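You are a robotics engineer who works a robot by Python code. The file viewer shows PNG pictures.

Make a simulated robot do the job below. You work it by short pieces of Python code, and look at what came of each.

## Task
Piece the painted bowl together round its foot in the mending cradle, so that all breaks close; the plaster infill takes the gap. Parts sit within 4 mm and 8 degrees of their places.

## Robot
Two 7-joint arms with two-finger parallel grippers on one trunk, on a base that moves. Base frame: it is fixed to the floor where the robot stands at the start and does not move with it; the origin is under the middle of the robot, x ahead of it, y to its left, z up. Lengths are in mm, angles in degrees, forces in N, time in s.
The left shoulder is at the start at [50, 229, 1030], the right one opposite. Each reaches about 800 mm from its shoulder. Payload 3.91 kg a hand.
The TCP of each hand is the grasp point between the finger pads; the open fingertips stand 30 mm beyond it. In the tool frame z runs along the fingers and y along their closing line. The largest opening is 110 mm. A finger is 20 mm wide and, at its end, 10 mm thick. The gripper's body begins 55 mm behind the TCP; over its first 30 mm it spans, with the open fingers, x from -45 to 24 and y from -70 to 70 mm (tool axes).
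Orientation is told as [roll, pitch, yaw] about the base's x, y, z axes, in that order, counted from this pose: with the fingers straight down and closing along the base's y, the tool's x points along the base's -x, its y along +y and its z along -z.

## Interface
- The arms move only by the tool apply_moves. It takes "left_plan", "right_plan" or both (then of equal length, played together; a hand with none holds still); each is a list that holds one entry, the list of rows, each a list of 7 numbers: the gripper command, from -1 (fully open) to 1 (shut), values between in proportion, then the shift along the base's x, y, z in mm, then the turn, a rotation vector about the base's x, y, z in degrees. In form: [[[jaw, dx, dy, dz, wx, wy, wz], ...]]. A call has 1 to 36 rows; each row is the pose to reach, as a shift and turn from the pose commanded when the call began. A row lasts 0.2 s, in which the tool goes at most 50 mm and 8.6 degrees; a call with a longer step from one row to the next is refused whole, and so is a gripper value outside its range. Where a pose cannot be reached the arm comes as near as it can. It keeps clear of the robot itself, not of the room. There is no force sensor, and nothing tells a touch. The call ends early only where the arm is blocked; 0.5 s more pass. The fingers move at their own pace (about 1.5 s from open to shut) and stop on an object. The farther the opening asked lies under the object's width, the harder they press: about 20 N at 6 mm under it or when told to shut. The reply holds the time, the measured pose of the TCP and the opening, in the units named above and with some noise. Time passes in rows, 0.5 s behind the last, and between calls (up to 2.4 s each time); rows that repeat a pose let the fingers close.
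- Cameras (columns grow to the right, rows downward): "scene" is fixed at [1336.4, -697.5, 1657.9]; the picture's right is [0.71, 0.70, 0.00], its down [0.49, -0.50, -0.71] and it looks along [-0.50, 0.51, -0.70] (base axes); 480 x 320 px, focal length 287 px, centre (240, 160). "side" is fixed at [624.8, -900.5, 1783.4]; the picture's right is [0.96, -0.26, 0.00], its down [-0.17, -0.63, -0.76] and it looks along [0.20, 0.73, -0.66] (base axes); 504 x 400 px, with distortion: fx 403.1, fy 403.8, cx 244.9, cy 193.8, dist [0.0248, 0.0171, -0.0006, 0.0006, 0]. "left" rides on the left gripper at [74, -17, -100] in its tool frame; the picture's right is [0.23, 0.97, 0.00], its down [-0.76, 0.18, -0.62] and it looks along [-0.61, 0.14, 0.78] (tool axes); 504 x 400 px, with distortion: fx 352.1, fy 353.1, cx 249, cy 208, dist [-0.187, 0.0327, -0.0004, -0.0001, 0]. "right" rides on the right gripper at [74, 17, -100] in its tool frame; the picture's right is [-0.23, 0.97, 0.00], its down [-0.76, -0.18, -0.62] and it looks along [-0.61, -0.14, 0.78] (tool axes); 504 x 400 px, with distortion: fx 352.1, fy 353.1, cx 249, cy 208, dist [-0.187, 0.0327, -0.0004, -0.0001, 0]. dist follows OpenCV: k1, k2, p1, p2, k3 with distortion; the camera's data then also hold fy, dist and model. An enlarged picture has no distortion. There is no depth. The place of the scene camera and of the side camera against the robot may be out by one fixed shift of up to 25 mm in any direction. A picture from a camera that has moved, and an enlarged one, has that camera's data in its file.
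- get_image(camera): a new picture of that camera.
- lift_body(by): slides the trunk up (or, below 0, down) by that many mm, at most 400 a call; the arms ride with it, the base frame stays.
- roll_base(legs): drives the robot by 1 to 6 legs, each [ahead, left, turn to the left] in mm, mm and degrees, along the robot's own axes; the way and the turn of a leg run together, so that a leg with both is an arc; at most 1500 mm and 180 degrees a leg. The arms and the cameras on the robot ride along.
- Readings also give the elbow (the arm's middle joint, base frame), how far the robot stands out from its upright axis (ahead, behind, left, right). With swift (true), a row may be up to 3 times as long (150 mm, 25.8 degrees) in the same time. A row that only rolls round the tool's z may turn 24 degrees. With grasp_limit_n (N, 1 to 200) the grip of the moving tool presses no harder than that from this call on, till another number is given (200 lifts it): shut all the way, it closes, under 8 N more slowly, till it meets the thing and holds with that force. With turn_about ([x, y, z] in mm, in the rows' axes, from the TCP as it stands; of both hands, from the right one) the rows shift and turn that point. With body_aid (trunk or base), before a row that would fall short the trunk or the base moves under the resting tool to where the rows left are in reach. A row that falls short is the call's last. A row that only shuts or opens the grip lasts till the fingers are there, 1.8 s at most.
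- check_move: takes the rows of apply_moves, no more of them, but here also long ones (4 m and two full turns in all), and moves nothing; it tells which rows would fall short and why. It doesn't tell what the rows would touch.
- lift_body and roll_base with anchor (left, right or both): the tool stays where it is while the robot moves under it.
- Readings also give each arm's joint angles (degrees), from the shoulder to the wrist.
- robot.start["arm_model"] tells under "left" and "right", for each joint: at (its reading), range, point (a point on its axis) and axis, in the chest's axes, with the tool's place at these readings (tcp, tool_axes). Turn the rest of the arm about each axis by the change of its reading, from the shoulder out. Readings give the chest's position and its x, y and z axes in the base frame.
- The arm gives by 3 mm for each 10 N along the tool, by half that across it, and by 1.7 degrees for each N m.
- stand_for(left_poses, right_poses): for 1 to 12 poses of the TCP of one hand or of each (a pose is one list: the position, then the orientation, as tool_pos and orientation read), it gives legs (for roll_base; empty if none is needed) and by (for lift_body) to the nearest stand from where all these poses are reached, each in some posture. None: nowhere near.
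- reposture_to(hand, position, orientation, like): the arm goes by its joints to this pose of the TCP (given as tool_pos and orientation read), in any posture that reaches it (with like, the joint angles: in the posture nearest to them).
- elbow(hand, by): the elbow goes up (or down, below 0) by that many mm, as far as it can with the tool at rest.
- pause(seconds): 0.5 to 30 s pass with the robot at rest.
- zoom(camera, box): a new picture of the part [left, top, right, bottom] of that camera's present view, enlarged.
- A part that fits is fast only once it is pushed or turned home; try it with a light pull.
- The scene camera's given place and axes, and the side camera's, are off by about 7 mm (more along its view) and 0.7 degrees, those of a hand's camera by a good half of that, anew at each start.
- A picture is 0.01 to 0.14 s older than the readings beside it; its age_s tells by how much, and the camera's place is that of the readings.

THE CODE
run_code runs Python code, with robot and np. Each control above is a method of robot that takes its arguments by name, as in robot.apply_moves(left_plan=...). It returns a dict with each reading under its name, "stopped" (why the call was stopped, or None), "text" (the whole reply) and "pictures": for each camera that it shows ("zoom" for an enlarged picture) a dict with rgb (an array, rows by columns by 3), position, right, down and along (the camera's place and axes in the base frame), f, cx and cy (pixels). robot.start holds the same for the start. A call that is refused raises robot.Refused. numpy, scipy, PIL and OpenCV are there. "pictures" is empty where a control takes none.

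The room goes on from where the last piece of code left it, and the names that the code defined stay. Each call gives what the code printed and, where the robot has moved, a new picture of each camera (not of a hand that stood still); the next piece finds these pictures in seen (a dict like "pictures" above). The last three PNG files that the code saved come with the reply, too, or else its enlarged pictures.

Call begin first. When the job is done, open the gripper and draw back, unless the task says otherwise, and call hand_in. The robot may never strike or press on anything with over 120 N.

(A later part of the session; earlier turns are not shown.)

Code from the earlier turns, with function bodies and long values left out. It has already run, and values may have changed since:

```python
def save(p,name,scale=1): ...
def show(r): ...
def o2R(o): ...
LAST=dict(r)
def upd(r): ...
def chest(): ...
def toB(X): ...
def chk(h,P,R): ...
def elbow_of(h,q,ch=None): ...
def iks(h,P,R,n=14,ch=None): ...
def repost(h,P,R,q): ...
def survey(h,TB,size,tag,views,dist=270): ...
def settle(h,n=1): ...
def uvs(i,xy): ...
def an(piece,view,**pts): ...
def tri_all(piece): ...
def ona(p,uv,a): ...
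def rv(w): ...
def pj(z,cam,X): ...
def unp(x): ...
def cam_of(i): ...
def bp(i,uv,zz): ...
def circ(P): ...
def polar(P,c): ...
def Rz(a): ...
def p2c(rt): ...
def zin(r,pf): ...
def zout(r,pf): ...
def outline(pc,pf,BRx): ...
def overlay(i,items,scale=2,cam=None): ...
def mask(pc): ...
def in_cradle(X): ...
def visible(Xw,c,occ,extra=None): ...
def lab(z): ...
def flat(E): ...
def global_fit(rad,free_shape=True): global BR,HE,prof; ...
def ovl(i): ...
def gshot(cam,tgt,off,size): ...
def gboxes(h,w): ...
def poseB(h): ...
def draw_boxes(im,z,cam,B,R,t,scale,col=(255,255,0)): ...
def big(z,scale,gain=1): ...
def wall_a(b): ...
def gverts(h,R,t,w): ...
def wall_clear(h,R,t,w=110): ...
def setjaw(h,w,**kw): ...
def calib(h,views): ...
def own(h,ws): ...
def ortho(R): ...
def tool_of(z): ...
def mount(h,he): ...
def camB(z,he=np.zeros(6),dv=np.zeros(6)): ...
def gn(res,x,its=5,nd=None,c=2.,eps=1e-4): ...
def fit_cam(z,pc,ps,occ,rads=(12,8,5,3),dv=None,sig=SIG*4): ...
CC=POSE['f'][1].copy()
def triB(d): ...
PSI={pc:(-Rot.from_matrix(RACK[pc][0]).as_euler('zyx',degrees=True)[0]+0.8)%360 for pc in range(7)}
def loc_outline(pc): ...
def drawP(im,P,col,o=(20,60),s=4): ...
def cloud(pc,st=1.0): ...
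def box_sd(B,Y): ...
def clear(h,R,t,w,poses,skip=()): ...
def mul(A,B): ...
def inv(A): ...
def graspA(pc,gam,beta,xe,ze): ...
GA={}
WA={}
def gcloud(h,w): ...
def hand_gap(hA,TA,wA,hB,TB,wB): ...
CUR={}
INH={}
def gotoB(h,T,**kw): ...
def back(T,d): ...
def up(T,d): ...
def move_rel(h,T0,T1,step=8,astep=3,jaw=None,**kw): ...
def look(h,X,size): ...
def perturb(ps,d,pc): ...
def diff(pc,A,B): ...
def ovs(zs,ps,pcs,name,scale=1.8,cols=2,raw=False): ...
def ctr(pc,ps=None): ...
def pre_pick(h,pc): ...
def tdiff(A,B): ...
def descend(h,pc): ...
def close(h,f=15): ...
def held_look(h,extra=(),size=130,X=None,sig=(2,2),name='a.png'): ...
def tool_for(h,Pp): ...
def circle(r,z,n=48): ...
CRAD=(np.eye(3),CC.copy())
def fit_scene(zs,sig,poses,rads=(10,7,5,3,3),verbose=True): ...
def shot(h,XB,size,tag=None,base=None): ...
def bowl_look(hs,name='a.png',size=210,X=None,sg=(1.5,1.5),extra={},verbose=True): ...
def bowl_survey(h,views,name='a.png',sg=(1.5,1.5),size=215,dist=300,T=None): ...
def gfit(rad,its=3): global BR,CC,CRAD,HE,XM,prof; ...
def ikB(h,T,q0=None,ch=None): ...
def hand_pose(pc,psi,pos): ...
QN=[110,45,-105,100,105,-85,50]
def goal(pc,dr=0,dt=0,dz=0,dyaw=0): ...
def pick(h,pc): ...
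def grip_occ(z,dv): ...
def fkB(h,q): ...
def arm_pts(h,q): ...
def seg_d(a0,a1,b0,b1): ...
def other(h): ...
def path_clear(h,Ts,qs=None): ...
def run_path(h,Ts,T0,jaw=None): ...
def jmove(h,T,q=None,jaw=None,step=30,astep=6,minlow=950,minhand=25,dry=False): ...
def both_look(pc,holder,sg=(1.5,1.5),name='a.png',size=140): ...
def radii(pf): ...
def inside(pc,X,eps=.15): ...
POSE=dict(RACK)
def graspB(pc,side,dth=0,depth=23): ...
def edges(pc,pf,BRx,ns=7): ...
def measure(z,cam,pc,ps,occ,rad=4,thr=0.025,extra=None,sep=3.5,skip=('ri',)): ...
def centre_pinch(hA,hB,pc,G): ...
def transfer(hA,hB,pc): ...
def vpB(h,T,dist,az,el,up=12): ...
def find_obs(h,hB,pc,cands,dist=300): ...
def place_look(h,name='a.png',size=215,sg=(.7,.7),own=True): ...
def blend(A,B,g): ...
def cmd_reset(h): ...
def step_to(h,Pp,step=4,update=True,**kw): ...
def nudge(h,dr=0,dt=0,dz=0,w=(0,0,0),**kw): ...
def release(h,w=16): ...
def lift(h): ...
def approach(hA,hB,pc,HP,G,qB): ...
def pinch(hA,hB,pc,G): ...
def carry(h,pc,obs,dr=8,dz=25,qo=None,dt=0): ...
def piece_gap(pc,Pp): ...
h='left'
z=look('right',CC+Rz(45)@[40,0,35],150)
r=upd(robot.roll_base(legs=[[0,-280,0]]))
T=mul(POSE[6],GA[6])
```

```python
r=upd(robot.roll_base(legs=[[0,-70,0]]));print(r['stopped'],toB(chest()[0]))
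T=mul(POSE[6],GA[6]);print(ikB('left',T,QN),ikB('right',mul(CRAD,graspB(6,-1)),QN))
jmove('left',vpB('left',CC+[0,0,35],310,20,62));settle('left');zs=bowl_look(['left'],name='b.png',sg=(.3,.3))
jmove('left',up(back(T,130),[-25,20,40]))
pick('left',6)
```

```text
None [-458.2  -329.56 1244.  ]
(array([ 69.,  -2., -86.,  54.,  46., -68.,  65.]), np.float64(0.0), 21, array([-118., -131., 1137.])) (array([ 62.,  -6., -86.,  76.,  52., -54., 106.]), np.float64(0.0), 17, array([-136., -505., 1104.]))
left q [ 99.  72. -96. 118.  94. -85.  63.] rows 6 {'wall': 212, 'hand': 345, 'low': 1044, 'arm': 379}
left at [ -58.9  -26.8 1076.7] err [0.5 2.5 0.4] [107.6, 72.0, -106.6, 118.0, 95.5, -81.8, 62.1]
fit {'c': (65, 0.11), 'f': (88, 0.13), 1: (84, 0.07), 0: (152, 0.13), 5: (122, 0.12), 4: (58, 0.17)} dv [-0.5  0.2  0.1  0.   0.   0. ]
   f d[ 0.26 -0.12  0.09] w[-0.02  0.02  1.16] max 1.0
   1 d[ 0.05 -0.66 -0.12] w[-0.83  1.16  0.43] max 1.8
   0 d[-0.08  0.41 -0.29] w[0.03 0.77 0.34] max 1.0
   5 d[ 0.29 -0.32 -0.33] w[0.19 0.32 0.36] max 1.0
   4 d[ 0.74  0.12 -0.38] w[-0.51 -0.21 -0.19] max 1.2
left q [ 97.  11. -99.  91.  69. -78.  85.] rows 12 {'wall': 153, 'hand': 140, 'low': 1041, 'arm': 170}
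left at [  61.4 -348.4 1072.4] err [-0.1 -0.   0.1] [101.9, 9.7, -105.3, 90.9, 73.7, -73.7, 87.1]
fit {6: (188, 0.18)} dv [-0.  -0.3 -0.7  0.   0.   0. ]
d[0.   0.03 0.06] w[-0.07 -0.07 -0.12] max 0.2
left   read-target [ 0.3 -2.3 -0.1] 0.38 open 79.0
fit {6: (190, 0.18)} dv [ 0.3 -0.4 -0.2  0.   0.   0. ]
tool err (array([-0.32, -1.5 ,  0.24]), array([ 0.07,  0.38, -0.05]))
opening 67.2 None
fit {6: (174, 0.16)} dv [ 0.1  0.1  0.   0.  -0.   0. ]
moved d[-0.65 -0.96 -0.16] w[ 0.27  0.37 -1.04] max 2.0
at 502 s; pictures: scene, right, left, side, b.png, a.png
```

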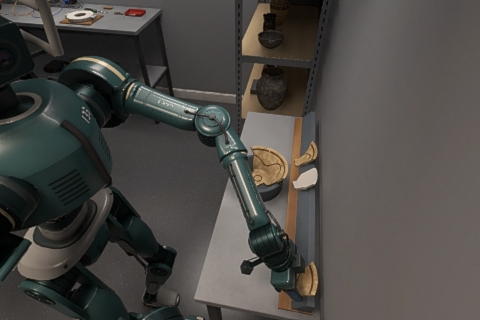

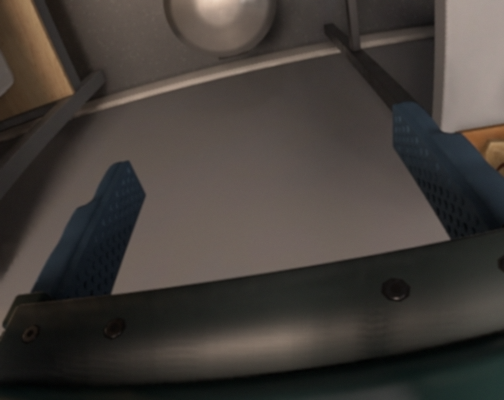

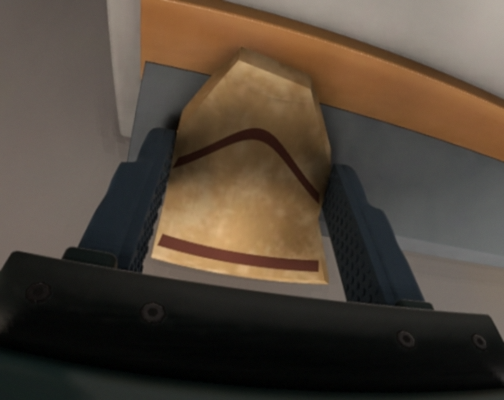

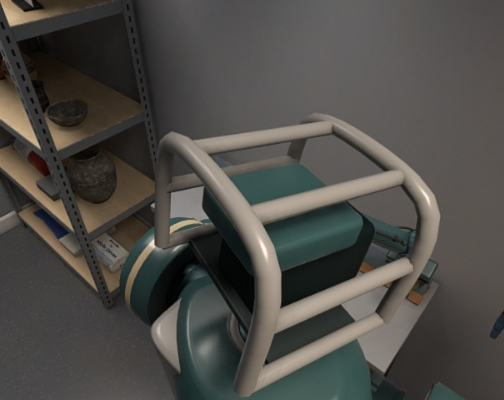

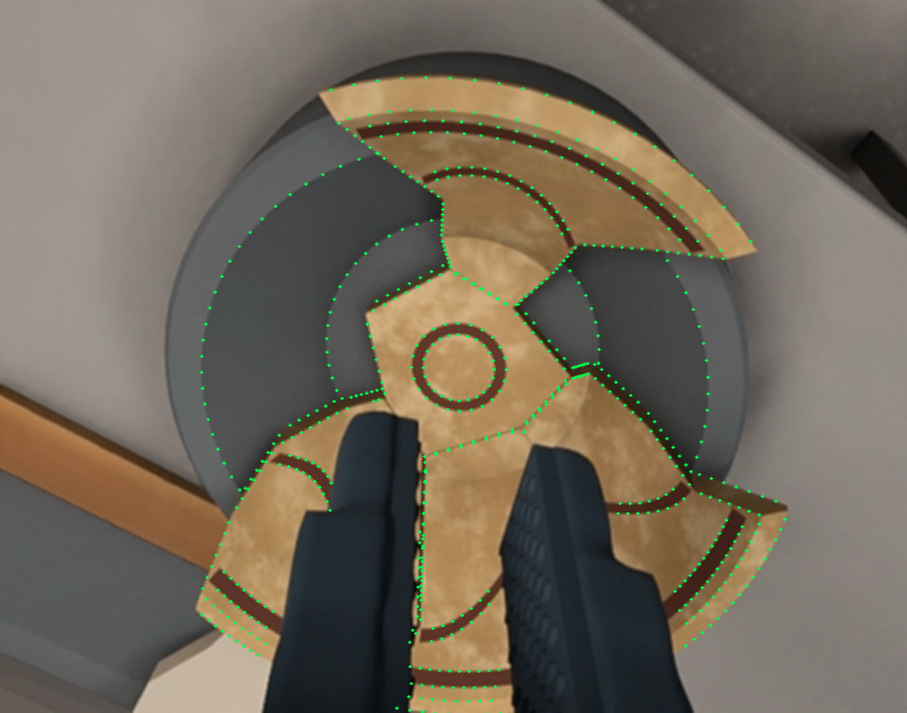

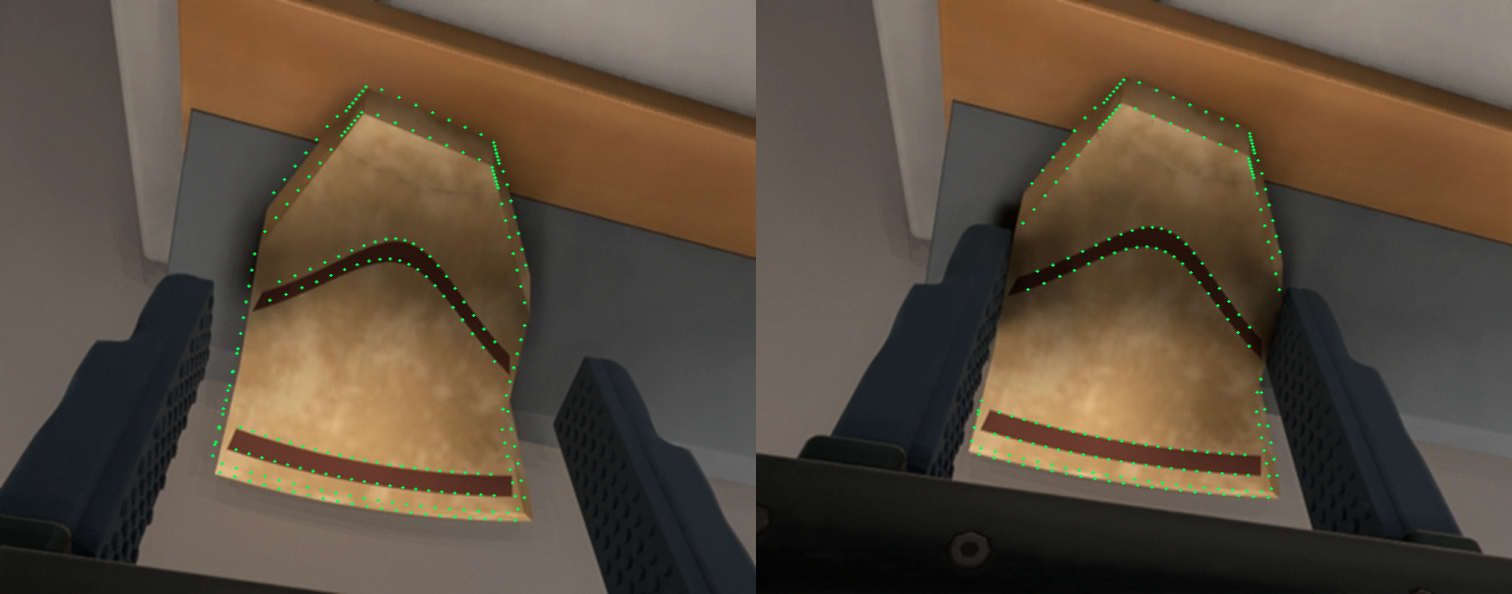

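```python
lift('left');move_rel('left',CUR['left'],up(CUR['left'],[-85,40,40]),step=12)
GBc=graspB(6,-1);HP=hand_pose(6,265,[25,-205,895])
approach('left','right',6,HP,GBc,QN)
```

```text
left   read-target [-0.5 -1.8 -0.1] 0.08 open 67.2
fit {6: (184, 0.19)} dv [ 0. -0. -0.  0. -0.  0.]
in-hand change d[-0.15  0.01  0.09] w[-0.02  0.17 -0.08] max 0.4
vs planned grasp d[-0.91 -0.   -0.16] w[ 0.35  0.18 -1.12] max 1.7
left   read-target [ 1.2  0.6 -0.1] 0.03 open 67.2
left q [ 83.  38. -99.  94. 104. -56. -44.] rows 22 {'wall': 131, 'hand': 170, 'low': 911, 'arm': 197}
left at [  18.6 -252.6  975.8] err [ 0.7 -1.1  1.4] [83.4, 37.4, -98.9, 93.0, 104.6, -56.1, -45.1]
left   read-target [-1.9  0.1  0. ] 0.41 open 67.2
fit {6: (189, 0.15)} dv [-0.  0.  0.  0.  0.  0.]
in-hand change d[ 0.05  0.01 -0.09] w[ 0.01 -0.13 -0.01] max 0.2
gap (29.5, 0) {'wall': 180, 'table': 87}
right q [ 82.  40. -73. 103. 101. -69.  65.] rows 10 {'wall': 186, 'hand': 102, 'low': 1063, 'arm': 113}
right at [   8.3 -381.7 1127.6] err [0.6 2.1 0.5] [86.2, 40.6, -78.3, 102.3, 104.9, -65.6, 63.8]
right q [ 65.  30. -74.  97.  85. -62.  64.] rows 10 {'wall': 182, 'hand': 47, 'low': 963, 'arm': 90}
right at [  11.8 -327.9 1000.9] err [-0.9 -1.2 -0.4] [74.8, 31.5, -86.1, 96.6, 91.7, -53.1, 64.0]
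fit {6: (260, 0.15)} dv [-0.1 -0.2 -0.3  0.  -0.   0.   0.1  0.2  0.3 -0.   0.  -0. ]
in-hand change d[-0.03 -0.04  0.04] w[0.12 0.22 0.22] max 0.3
tool vs pre-pinch (array([ 1.56,  0.  , -1.55]), array([ 0.59, -0.17, -0.02]))
at 518 s; pictures: scene, right, left, side, a.png
```

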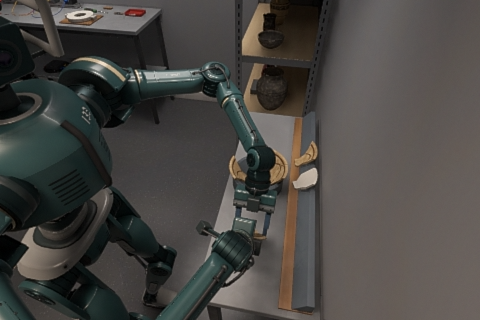

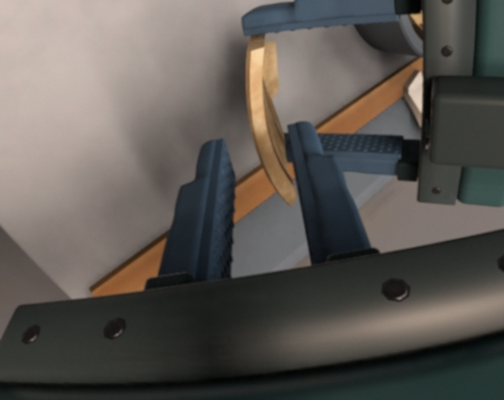

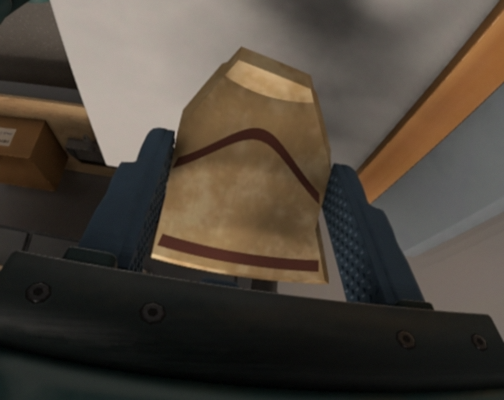

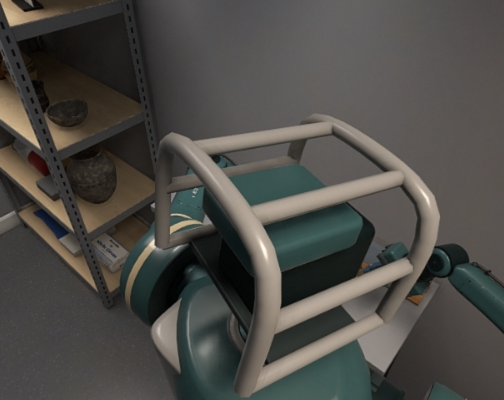

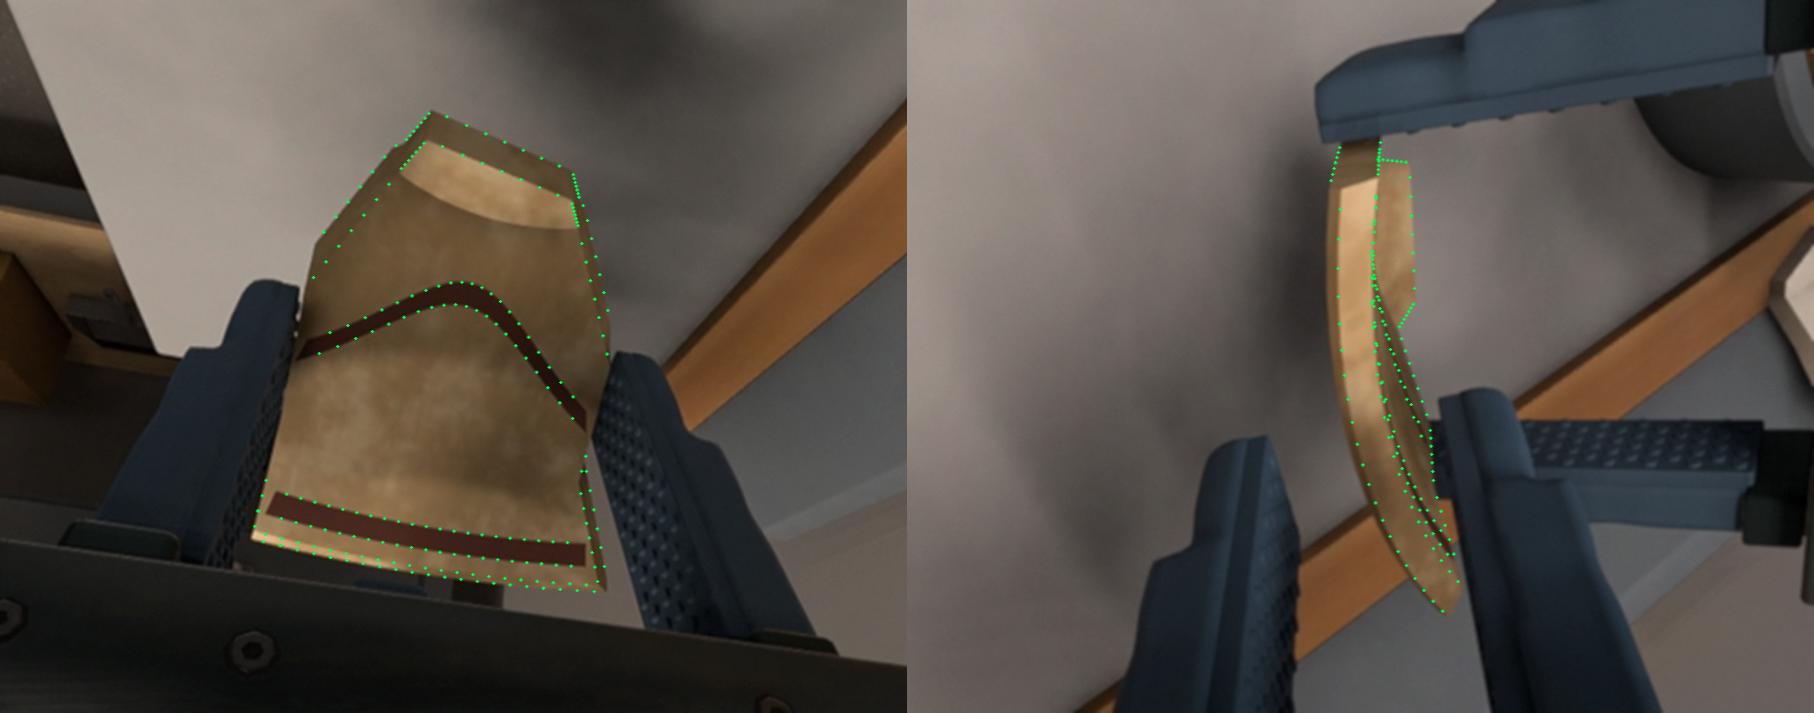

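```python
pinch('left','right',6,GBc)
for dr,dz,dt in((10,30,3),(10,18,3),(6,10,2),(3,5,1.5),(0,0,.4)): print(dr,dz,dt,piece_gap(6,goal(6,dr=dr,dz=dz,dt=dt)))
move_rel('left',CUR['left'],back(CUR['left'],60),step=20,jaw=-1)
tgt=CC+Rz(PSI[6])@[15,0,30];jmove('left',vpB('left',tgt,310,-105,60),minlow=1000);settle('left')
h='right';Pp=mul(CUR[h],INH[h][1]);move_rel(h,CUR[h],up(CUR[h],962-Pp[1][2]),step=15)
jmove(h,tool_for(h,goal(6,dr=10,dt=3,dz=90)),minlow=945,step=20,astep=5)
move_rel(h,poseB(h),tool_for(h,goal(6,dr=10,dt=3,dz=40)),step=12);settle(h);zs=place_look(h);cmd_reset(h)
```

```text
right   read-target [ 0.6 -2.   0.6] 0.15 open 24.3
fit {6: (232, 0.17)} dv [-0.  -0.1  0.1  0.  -0.   0.  -0.   0.1 -0.3 -0.   0.  -0. ]
in-hand change d[-0.04  0.02  0.01] w[0.   0.06 0.04] max 0.1
tool vs pinch (array([-0.51, -0.84, -0.95]), array([ 0.16, -0.04,  0.11]))
right   read-target [ 0.3  0.  -1. ] 0.14 open 24.3
fit {6: (232, 0.19)} dv [-0.1 -0.1 -0.1  0.  -0.   0.   0.3  0.4  0.2 -0.   0.  -0. ]
in-hand change d[ 0.03  0.   -0.01] w[-0.01  0.   -0.04] max 0.1
tool vs pinch (array([-0.04,  0.74,  0.13]), array([ 0.16, -0.06,  0.09]))
right   read-target [ 1.9  0.6 -0.8] 0.43 open 24.3
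fit {6: (230, 0.18)} dv [ 0.1 -0.1 -0.1  0.  -0.   0.  -0.4  0.2  0.2 -0.   0.  -0. ]
in-hand change d[-0.01  0.01  0.01] w[ 0.   -0.08 -0.  ] max 0.1
tool vs pinch (array([-0.7 , -0.47,  0.77]), array([-0.21,  0.31, -0.23]))
opening 7.4 None
left   read-target [0.6 0.8 0.2] 0.22 open 80.2
fit {6: (237, 0.19)} dv [-0.6  0.4 -0.  -0.   0.   0.   0.8 -0.4  0.1  0.  -0.1  0. ]
in-hand change d[ 0.66 -0.2  -0.18] w[-0.06  0.3   0.29] max 1.0
vs planned pinch d[ 0.88 -0.61  0.59] w[ 0.04  0.08 -0.08] max 1.3 7.4
10 30 3 {0: 5.9, 'c': 16.7}
10 18 3 {0: 3.0, 'c': 4.7}
6 10 2 {0: 1.9, 'f': 6.2, 'c': 2.0}
3 5 1.5 {0: 1.4, 'f': 3.0, 'c': 0.9}
0 0 0.4 {0: 0.2, 'f': 0.4, 'c': 0.0}
left   read-target [ 1.4  0.9 -0.3] 0.17 open 109.9
left q [ 102.   60. -105.   85.  101.  -91.  -84.] rows 10 {'wall': 135, 'hand': 97, 'low': 1025, 'arm': 148}
left at [  19.6   47.8 1068. ] err [-2.7  1.1 -0.8] [95.8, 61.2, -97.1, 85.6, 97.7, -92.9, -83.7]
right   read-target [-0.8 -0.8 -0. ] 0.13 open 7.4
right q [ 74.  -4. -85.  84.  61. -59. 111.] rows 10 {'wall': 183, 'hand': 109, 'low': 955, 'arm': 171}
right at [ -30.9 -112.  1034.4] err [0.9 1.7 1. ] [81.8, -4.0, -91.7, 83.8, 67.2, -53.2, 114.6]
right   read-target [-2.  -0.7 -1.9] 0.22 open 7.4
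fit {'c': (73, 0.13), 'f': (167, 0.16), 6: (173, 0.15), 1: (324, 0.12), 0: (206, 0.13), 5: (204, 0.19), 4: (229, 0.18)} dv [ 0.4 -0.4  0.1  0.   0.  -0.   0.4 -0.4  0.5 -0.  -0.   0. ]
   in-hand change d[-0.51  0.42 -0.8 ] w[0.14 0.05 0.08] max 1.1
   f d[0.22 0.05 0.09] w[-0.02  0.02  1.61] max 1.2
   6 d[10.71  1.92 38.55] w[0.31 0.13 0.18] max 40.2
   1 d[ 0.12 -0.53  0.04] w[-0.86  1.04  0.47] max 1.8
   0 d[-0.08  0.41 -0.25] w[-0.03  0.79  0.29] max 0.9
   5 d[ 0.01 -0.51 -0.38] w[-0.27  0.87  0.28] max 1.1
   4 d[ 0.63  0.29 -0.01] w[-0.24  0.23  0.36] max 1.2
at 539 s; pictures: scene, right, left, side, a.png
```

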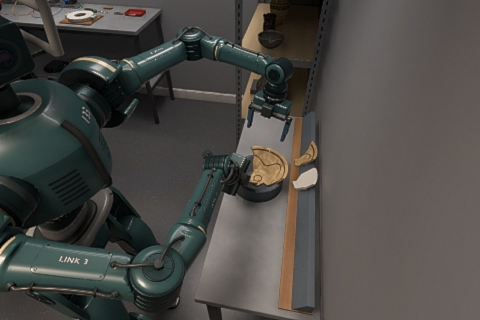

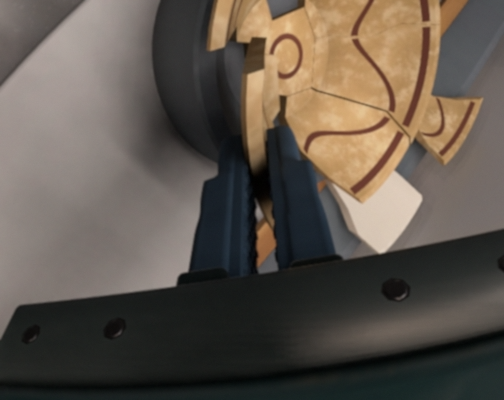

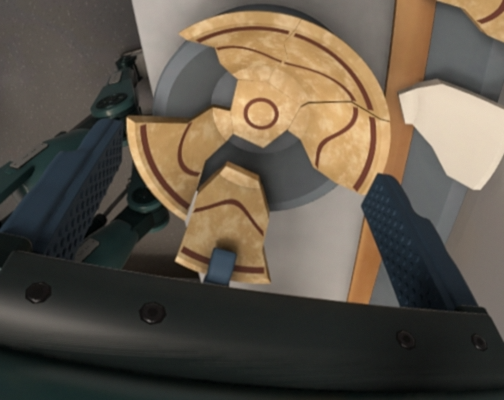

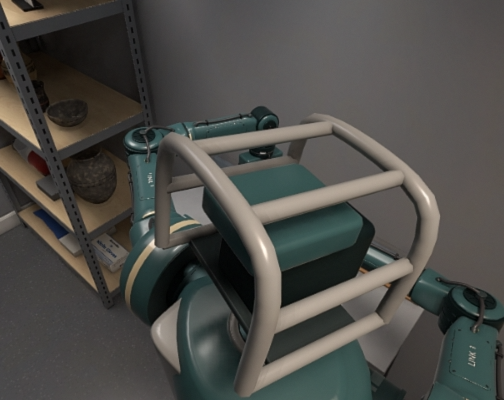

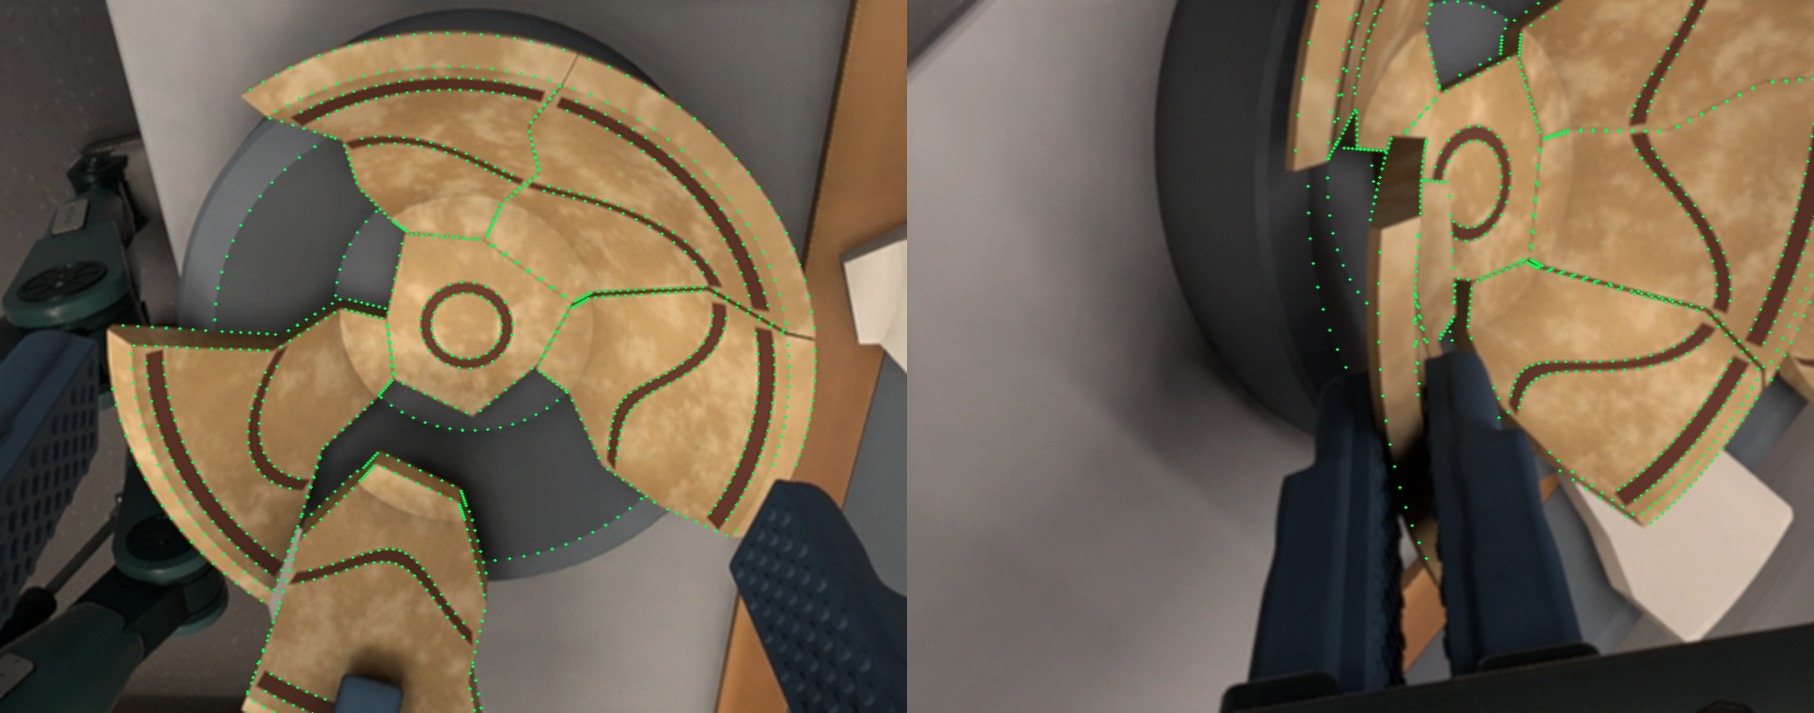

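```python
def go_list(h,l):
    pc=INH[h][0]
    for k,(dr,dz,dt) in enumerate(l):
        zs=step_to(h,goal(pc,dr=dr,dz=dz,dt=dt),step=4 if dz>4 else 2,name='a.png' if k==len(l)-1 else None);print('gaps',piece_gap(pc,POSE[pc]))
    return zs
zs=go_list(h,[(9,18,3),(4,7.5,2.2),(.8,1.8,1.2)])
```

```text
right   read-target [ 1.1 -0.6  0.9] 0.29 open 7.4
fit {'c': (64, 0.14), 'f': (181, 0.15), 6: (186, 0.12), 1: (345, 0.12), 0: (195, 0.1), 5: (211, 0.24), 4: (256, 0.14)} dv [ 0.3 -0.5  0.1  0.   0.  -0.  -0.1  0.1 -0.1  0.  -0.   0. ]
   in-hand change d[-0.06 -0.13  0.01] w[-0.06  0.06 -0.07] max 0.2
   f d[ 0.16 -0.05  0.09] w[-0.02  0.02  1.78] max 1.2
   6 d[ 9.13  3.46 18.09] w[-0.2   0.11  0.18] max 20.7
   1 d[ 0.06 -0.61  0.04] w[-0.87  1.01  0.53] max 1.9
   0 d[-0.03  0.46 -0.22] w[-0.04  0.8   0.27] max 1.0
   5 d[-0.01 -0.35 -0.32] w[-0.29  0.81  0.3 ] max 1.0
   4 d[ 0.42  0.46 -0.02] w[-0.13  0.39  0.43] max 1.2
gaps {0: 3.4, 'c': 5.7}
right   read-target [ 1.9 -0.1 -1. ] 0.26 open 7.4
fit {'c': (55, 0.13), 'f': (181, 0.14), 6: (165, 0.11), 1: (344, 0.11), 0: (193, 0.12), 5: (218, 0.23), 4: (262, 0.15)} dv [ 0.3 -0.5  0.   0.   0.  -0.  -0.1  0.3  1.2  0.  -0.1  0. ]
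   in-hand change d[0.16 0.03 0.15] w[ 0.06 -0.12  0.15] max 0.3
   f d[ 0.2  -0.02  0.09] w[-0.02  0.02  1.68] max 1.2
   6 d[3.66 3.88 8.23] w[-0.12 -0.    0.25] max 10.0
   1 d[ 0.09 -0.59 -0.12] w[-0.88  1.08  0.52] max 1.8
   0 d[-0.09  0.48 -0.22] w[-0.01  0.78  0.35] max 1.0
   5 d[-0.01 -0.37 -0.36] w[-0.33  0.83  0.36] max 1.0
   4 d[ 0.43  0.45 -0.18] w[-0.14  0.38  0.47] max 1.3
gaps {0: 3.6, 'f': 3.4, 'c': 2.0}
right   read-target [ 1.8  1.1 -1.5] 0.3 open 7.4
fit {'c': (54, 0.13), 'f': (180, 0.14), 6: (147, 0.12), 1: (343, 0.12), 0: (197, 0.11), 5: (215, 0.21), 4: (260, 0.16)} dv [ 0.3 -0.4  0.2  0.   0.   0.  -0.1 -0.   0.4  0.  -0.  -0. ]
   in-hand change d[ 0.32 -0.15  0.44] w[-0.05 -0.04  0.09] max 0.6
   f d[0.26 0.09 0.09] w[-0.02  0.02  1.24] max 1.0
   6 d[0.05 1.77 1.8 ] w[-0.11 -0.05 -0.18] max 2.6
   1 d[ 0.13 -0.63 -0.21] w[-0.87  1.15  0.43] max 1.8
   0 d[-0.04  0.48 -0.21] w[-0.    0.76  0.37] max 1.0
   5 d[ 0.05 -0.26 -0.3 ] w[-0.31  0.75  0.48] max 1.0
   4 d[ 0.41  0.48 -0.24] w[-0.14  0.39  0.51] max 1.3
gaps {0: 1.2, 'f': 0.5, 'c': 0.7}
at 545 s; pictures: scene, right, side, a.png
```

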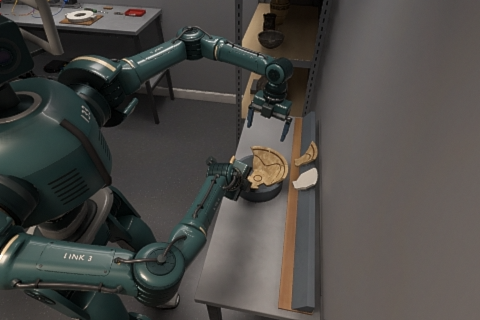

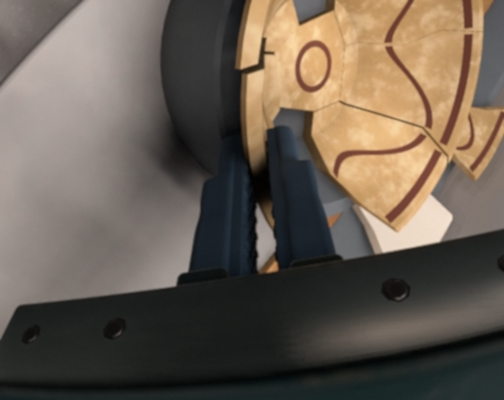

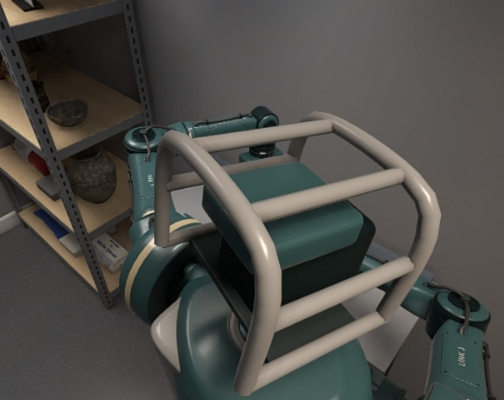

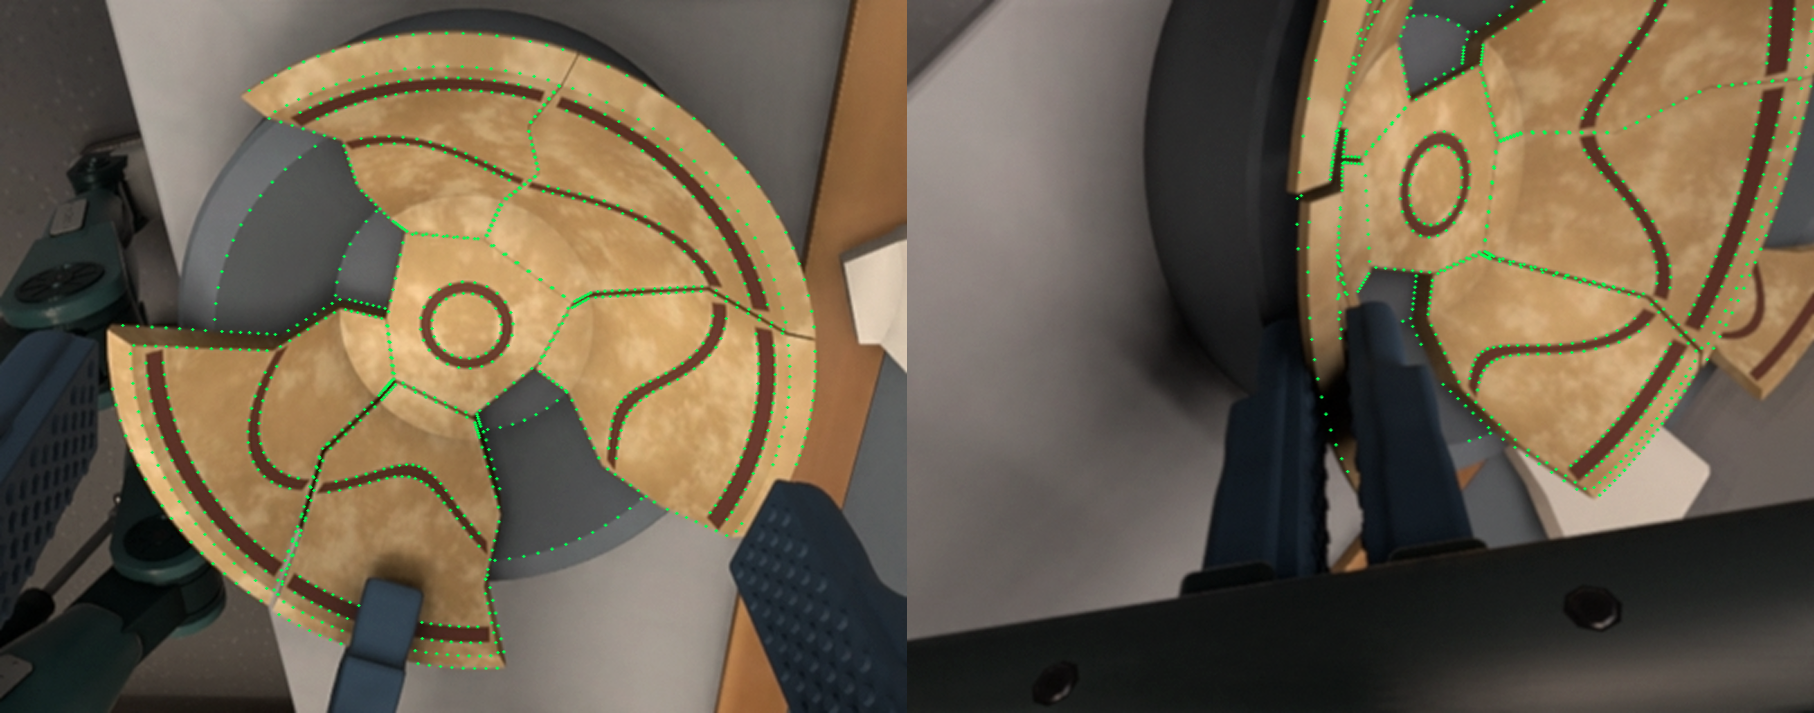

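```python
zs=nudge(h,0,-1.0,-1.6,(0,0,.3),name=None)
```

```text
right   read-target [ 1.9  0.4 -0.1] 0.19 open 7.4
fit {'c': (51, 0.13), 'f': (186, 0.18), 6: (153, 0.24), 1: (344, 0.12), 0: (194, 0.16), 5: (223, 0.21), 4: (267, 0.16)} dv [ 0.3 -0.4  0.2  0.   0.   0.  -0.6  0.5 -0.2 -0.  -0.  -0. ]
   in-hand change d[ 0.1   0.3  -0.18] w[ 0.14 -0.27 -0.12] max 0.7
   f d[0.3  0.13 0.09] w[-0.02  0.02  1.34] max 1.1
   6 d[0.27 0.72 0.18] w[ 0.03 -0.21  0.24] max 0.9
   1 d[ 0.18 -0.62 -0.18] w[-0.87  1.12  0.45] max 1.8
   0 d[-0.12  0.67 -0.33] w[0.26 1.2  0.57] max 1.5
   5 d[ 0.07 -0.3  -0.22] w[-0.3   0.7   0.49] max 1.0
   4 d[ 0.46  0.43 -0.16] w[-0.11  0.36  0.49] max 1.3
at 546 s; pictures: scene, side, 1047_zoom.png, 1049_zoom.png
```

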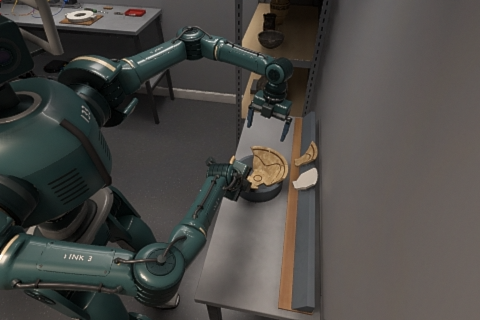

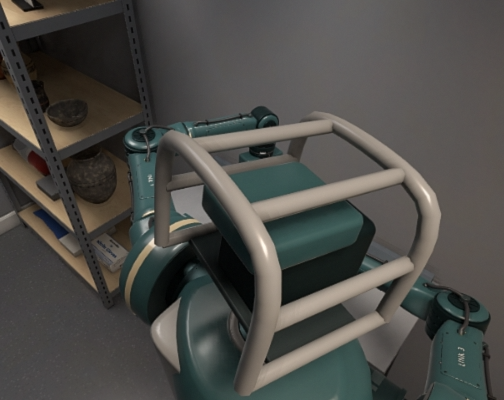

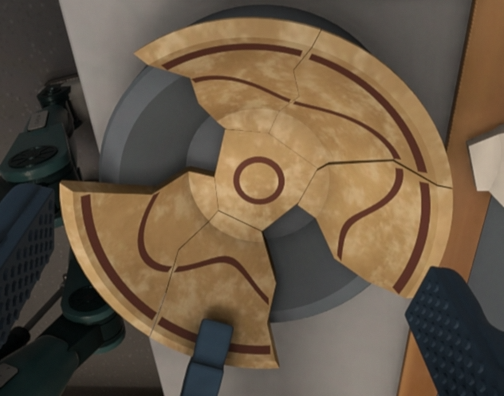

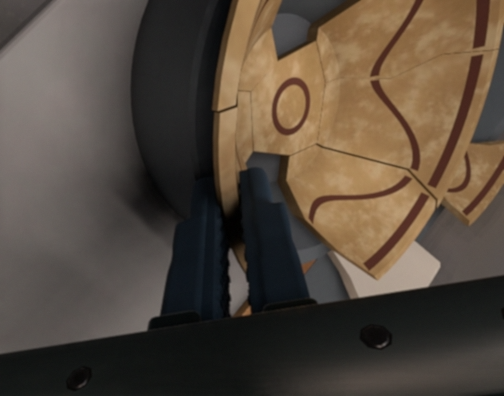

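```python
zs=release('right')
move_rel('right',CUR['right'],up(CUR['right'],[0,-50,60]),step=20)
jmove('right',(o2R([0,0,0]),np.array([-30,-560,1100.])),QN)
jmove('left',(o2R([0,0,0]),np.array([-10,-100,1110.])),QN)
r=upd(robot.roll_base(legs=[[0,335,0]]));print(r['stopped'],toB(chest()[0]),LAST['robot x, y, heading'])
```

```text
right   read-target [-0.9  0.2 -0.8] 0.09 open 16.1
fit {'c': (53, 0.14), 'f': (181, 0.22), 1: (337, 0.13), 0: (200, 0.17), 5: (220, 0.25), 4: (260, 0.15), 6: (180, 0.17)} dv [ 0.2 -0.6 -0.   0.   0.  -0.   1.2 -0.1  0.5 -0.  -0.1 -0. ]
   f d[0.2  0.15 0.08] w[-0.02  0.02  1.19] max 0.9
   1 d[-0.02 -0.74 -0.08] w[-0.83  1.05  0.41] max 1.9
   0 d[ 0.01  0.68 -0.39] w[0.23 1.29 0.48] max 1.6
   5 d[ 0.01 -0.24 -0.11] w[-0.33  0.65  0.43] max 0.9
   4 d[ 0.25  0.56 -0.03] w[-0.04  0.42  0.46] max 1.2
   6 d[ 0.25  0.62 -0.26] w[0.52 0.55 0.62] max 1.4
right   read-target [-1.2 -0.5 -0.2] 0.16 open 16.1
right q [ 108.   53. -104.  110.  100.  -87.   55.] rows 14 {'wall': 219, 'hand': 190, 'low': 1005, 'arm': 236}
right at [ -27.8 -558.1 1100. ] err [ 2.2  1.9 -0. ] [101.1, 53.5, -95.4, 110.0, 97.4, -91.0, 56.0]
left q [ 110.   51. -105.  105.  102.  -87.   53.] rows 20 {'wall': 142, 'hand': 318, 'low': 1034, 'arm': 350}
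left at [  -9.6 -102.6 1110.6] err [ 0.4 -2.6  0.6] [107.8, 51.0, -101.9, 105.2, 101.4, -88.9, 53.2]
None [-456.28    5.17 1242.2 ] [519.6, -408.1, 33.3]
at 562 s; pictures: scene, right, left, side, a.png
```

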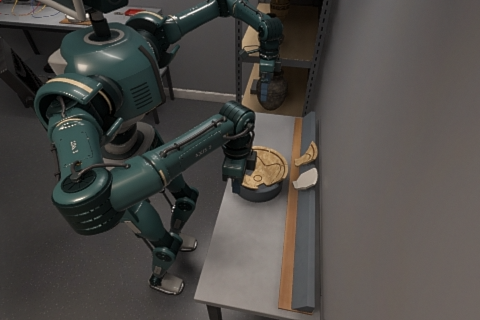

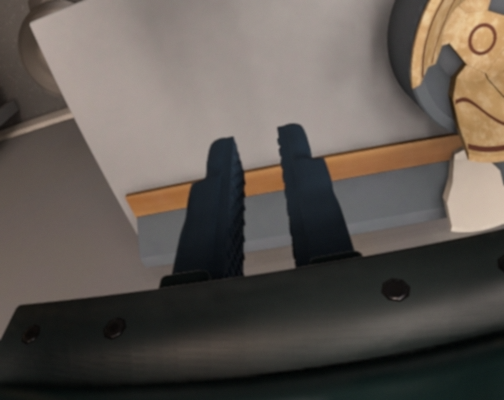

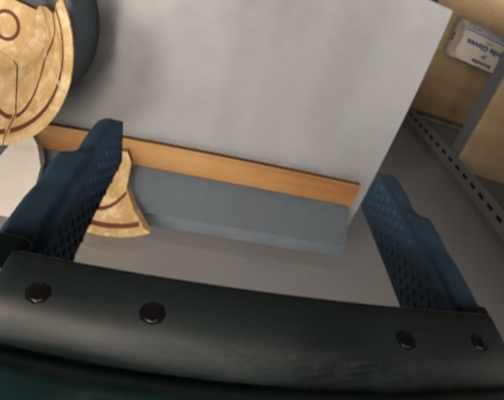

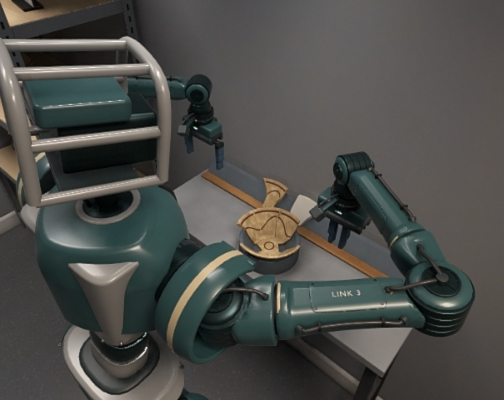

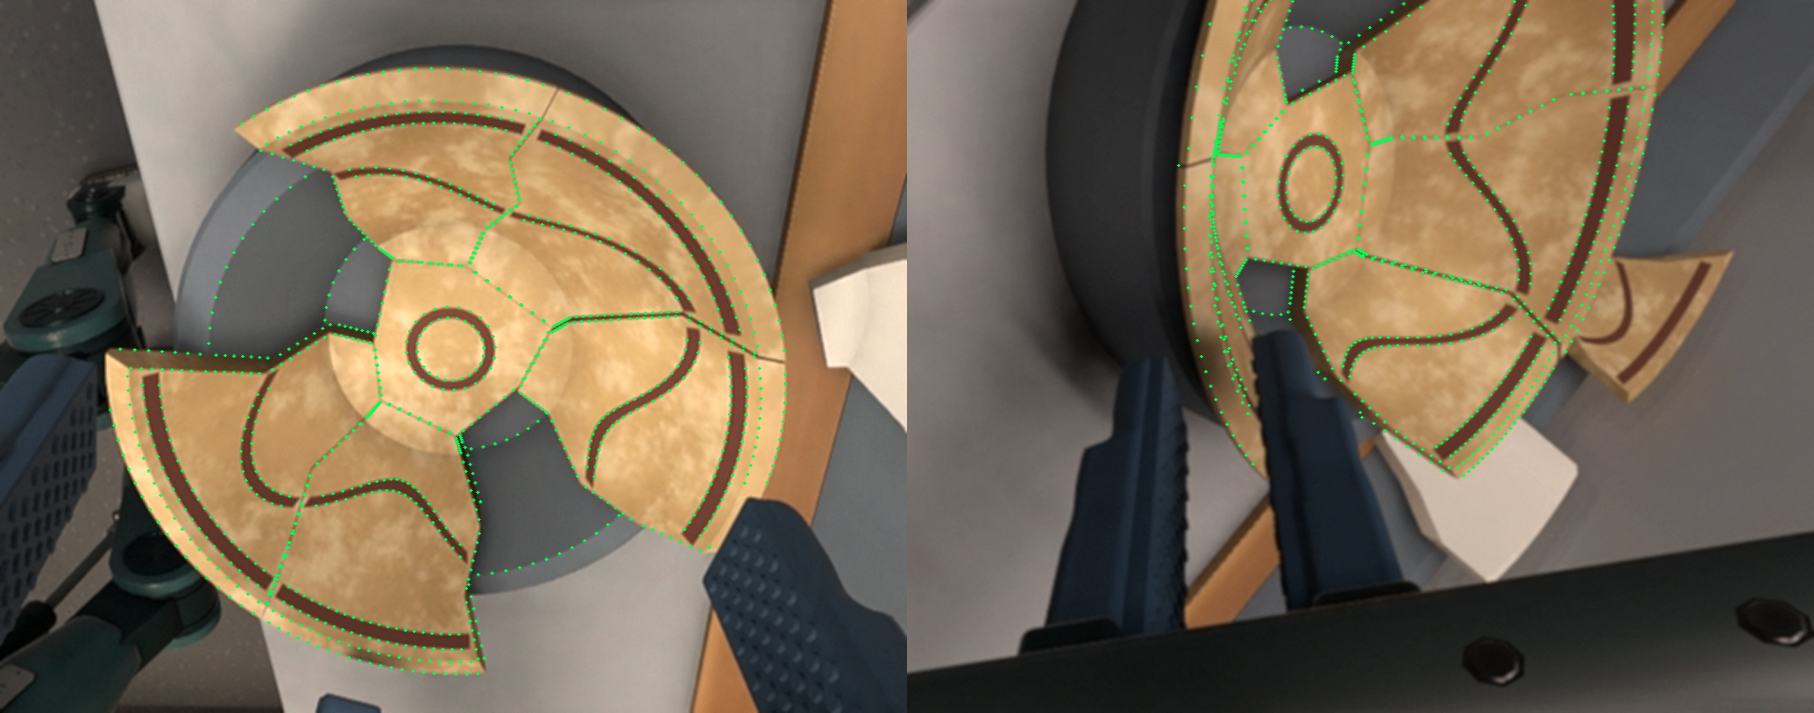

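```python
T=mul(POSE[2],GA[2])
for d in(0,22,60): print(clear('left',*back(T,d),WA[2]+11,POSE,skip=('c',)))
jmove('left',up(back(T,140),[-30,20,30]),QN)
pick('left',2);lift('left')
```

```text
{'rack': (2.7, 0), 1: (26.7, 4), 2: (5.5, 1), 4: (16.3, 4), 5: (24.1, 8), 'wall': 73, 'table': 22}
{'rack': (19.9, 0), 2: (10.9, 1), 'wall': 79, 'table': 43}
{'wall': 88, 'table': 80}
left q [ 97.  32. -97.  93.  83. -78.  61.] rows 6 {'wall': 139, 'hand': 217, 'low': 1037, 'arm': 250}
left at [  80.3  126.4 1069.4] err [ 0.1 -0.2  1.1] [101.1, 31.6, -103.0, 92.9, 86.4, -74.9, 61.3]
fit {2: (121, 0.15)} dv [-0.4 -0.2  0.1 -0.   0.  -0. ]
d[ 0.04  0.02 -0.  ] w[ 0.01 -0.03  0.02] max 0.1
left   read-target [ 0.1 -0.1 -2.2] 0.36 open 52.2
fit {2: (86, 0.2)} dv [-0.1  0.7  0.2  0.   0.  -0. ]
tool err (array([0.25, 1.43, 1.23]), array([-0.18, -0.34, -0.01]))
opening 40.4 None
fit {2: (53, 0.29)} dv [ 0.  -0.2 -0.   0.  -0.  -0. ]
moved d[-0.32  1.73  0.33] w[-0.17  0.59  0.63] max 2.2
left   read-target [ 0.9 -0.6 -1.6] 0.07 open 40.4
fit {2: (53, 0.09)} dv [ 0.  0. -0. -0.  0.  0.]
in-hand change d[-0.1  -0.05  0.11] w[ 0.36 -0.69  0.02] max 0.8
vs planned grasp d[-0.66  0.13  0.8 ] w[0.08 0.25 0.59] max 1.4
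at 573 s; pictures: scene, left, side, a.png
```

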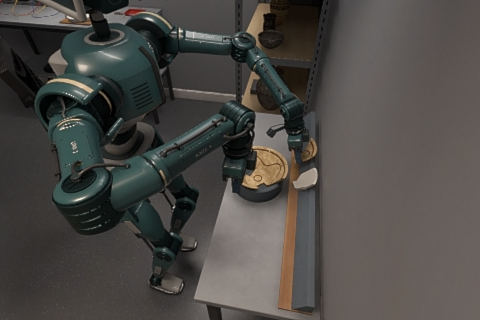

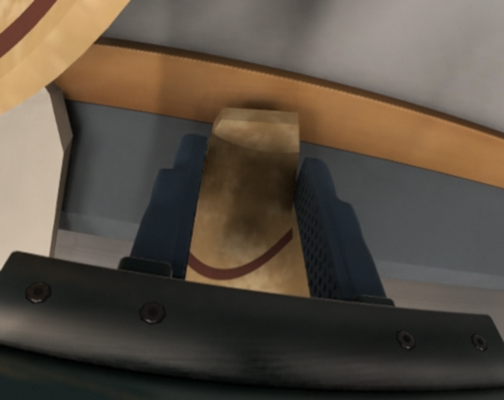

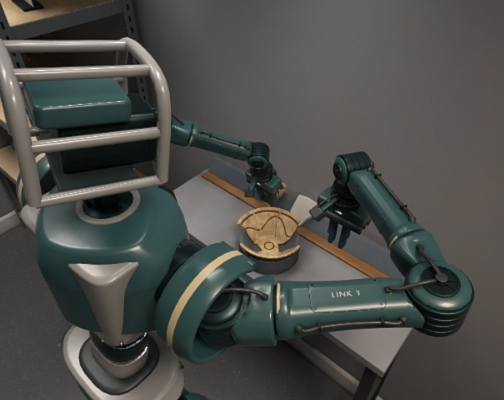

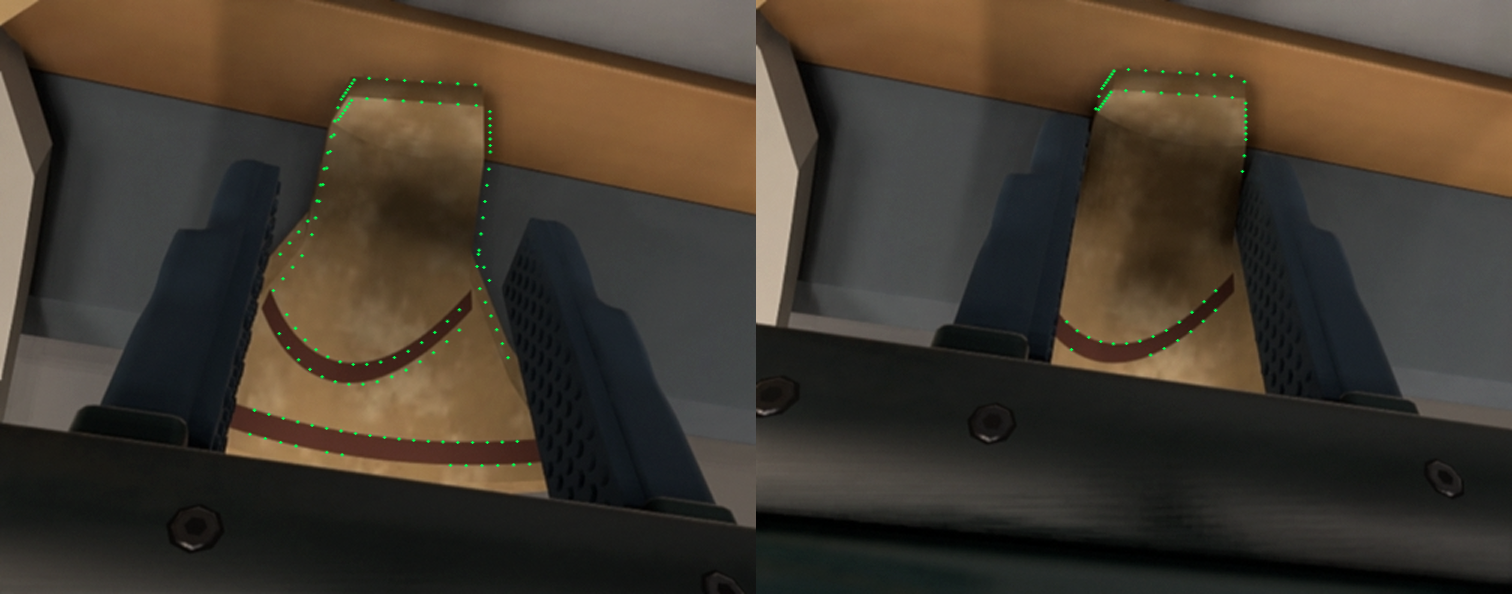

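```python
move_rel('left',CUR['left'],up(CUR['left'],[-20,80,40]),step=12);move_rel('left',CUR['left'],up(CUR['left'],[-60,35,0]),step=12)
GBc=graspB(2,-1,-3);HP=hand_pose(2,265,[25,245,892]);print(wall_clear('right',*mul(goal(2,dr=16,dz=30),GBc),16),ikB('right',mul(HP,GBc),QN))
approach('left','right',2,HP,GBc,QN)
```

```text
left   read-target [-2.1 -0.2 -0.7] 0.1 open 40.4
left   read-target [-1.1  0.6 -0.4] 0.04 open 40.4
(np.float64(55.81151211694524), np.float64(939.1861188488325)) (array([ 66.,   7., -81.,  80.,  74., -55.,  76.]), np.float64(0.0), 30, array([-123., -246., 1121.]))
left q [ 74.  50. -87.  95.  91. -73. -55.] rows 20 {'wall': 128, 'hand': 319, 'low': 911, 'arm': 339}
left at [ 19.3 205.7 957. ] err [ 0.4 -0.6  1. ] [85.0, 48.7, -102.7, 94.1, 98.5, -64.9, -55.7]
left   read-target [-0.1 -0.6 -0.2] 0.27 open 40.4
fit {2: (55, 0.12)} dv [ 0.  0.  0. -0.  0. -0.]
in-hand change d[ 0.13  0.   -0.08] w[-0.    0.06  0.03] max 0.2
gap (25.7, 4) {'wall': 191, 'table': 84}
right q [ 84.  22. -77.  98.  91. -65.  81.] rows 10 {'wall': 201, 'hand': 109, 'low': 1071, 'arm': 82}
right at [  -0.2   62.9 1123.6] err [-0.6 -3.4  0.3] [89.8, 23.7, -85.3, 97.8, 97.1, -57.6, 80.0]
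right q [ 67.  11. -79.  86.  75. -58.  77.] rows 10 {'wall': 194, 'hand': 33, 'low': 961, 'arm': 65}
right at [  8.5 125.1 997.5] err [ 0.4  1.4 -0.5] [79.5, 11.8, -94.1, 85.4, 87.5, -45.9, 78.1]
fit {2: (119, 0.16)} dv [-0.2  0.   0.1  0.  -0.  -0.   0.3 -0.  -0.  -0.   0.   0. ]
in-hand change d[ 0.13 -0.06 -0.11] w[-0.05  0.67 -0.03] max 0.7
tool vs pre-pinch (array([-0.04,  1.79,  0.97]), array([ 0.54,  0.21, -0.46]))
at 589 s; pictures: scene, right, left, side, a.png
```

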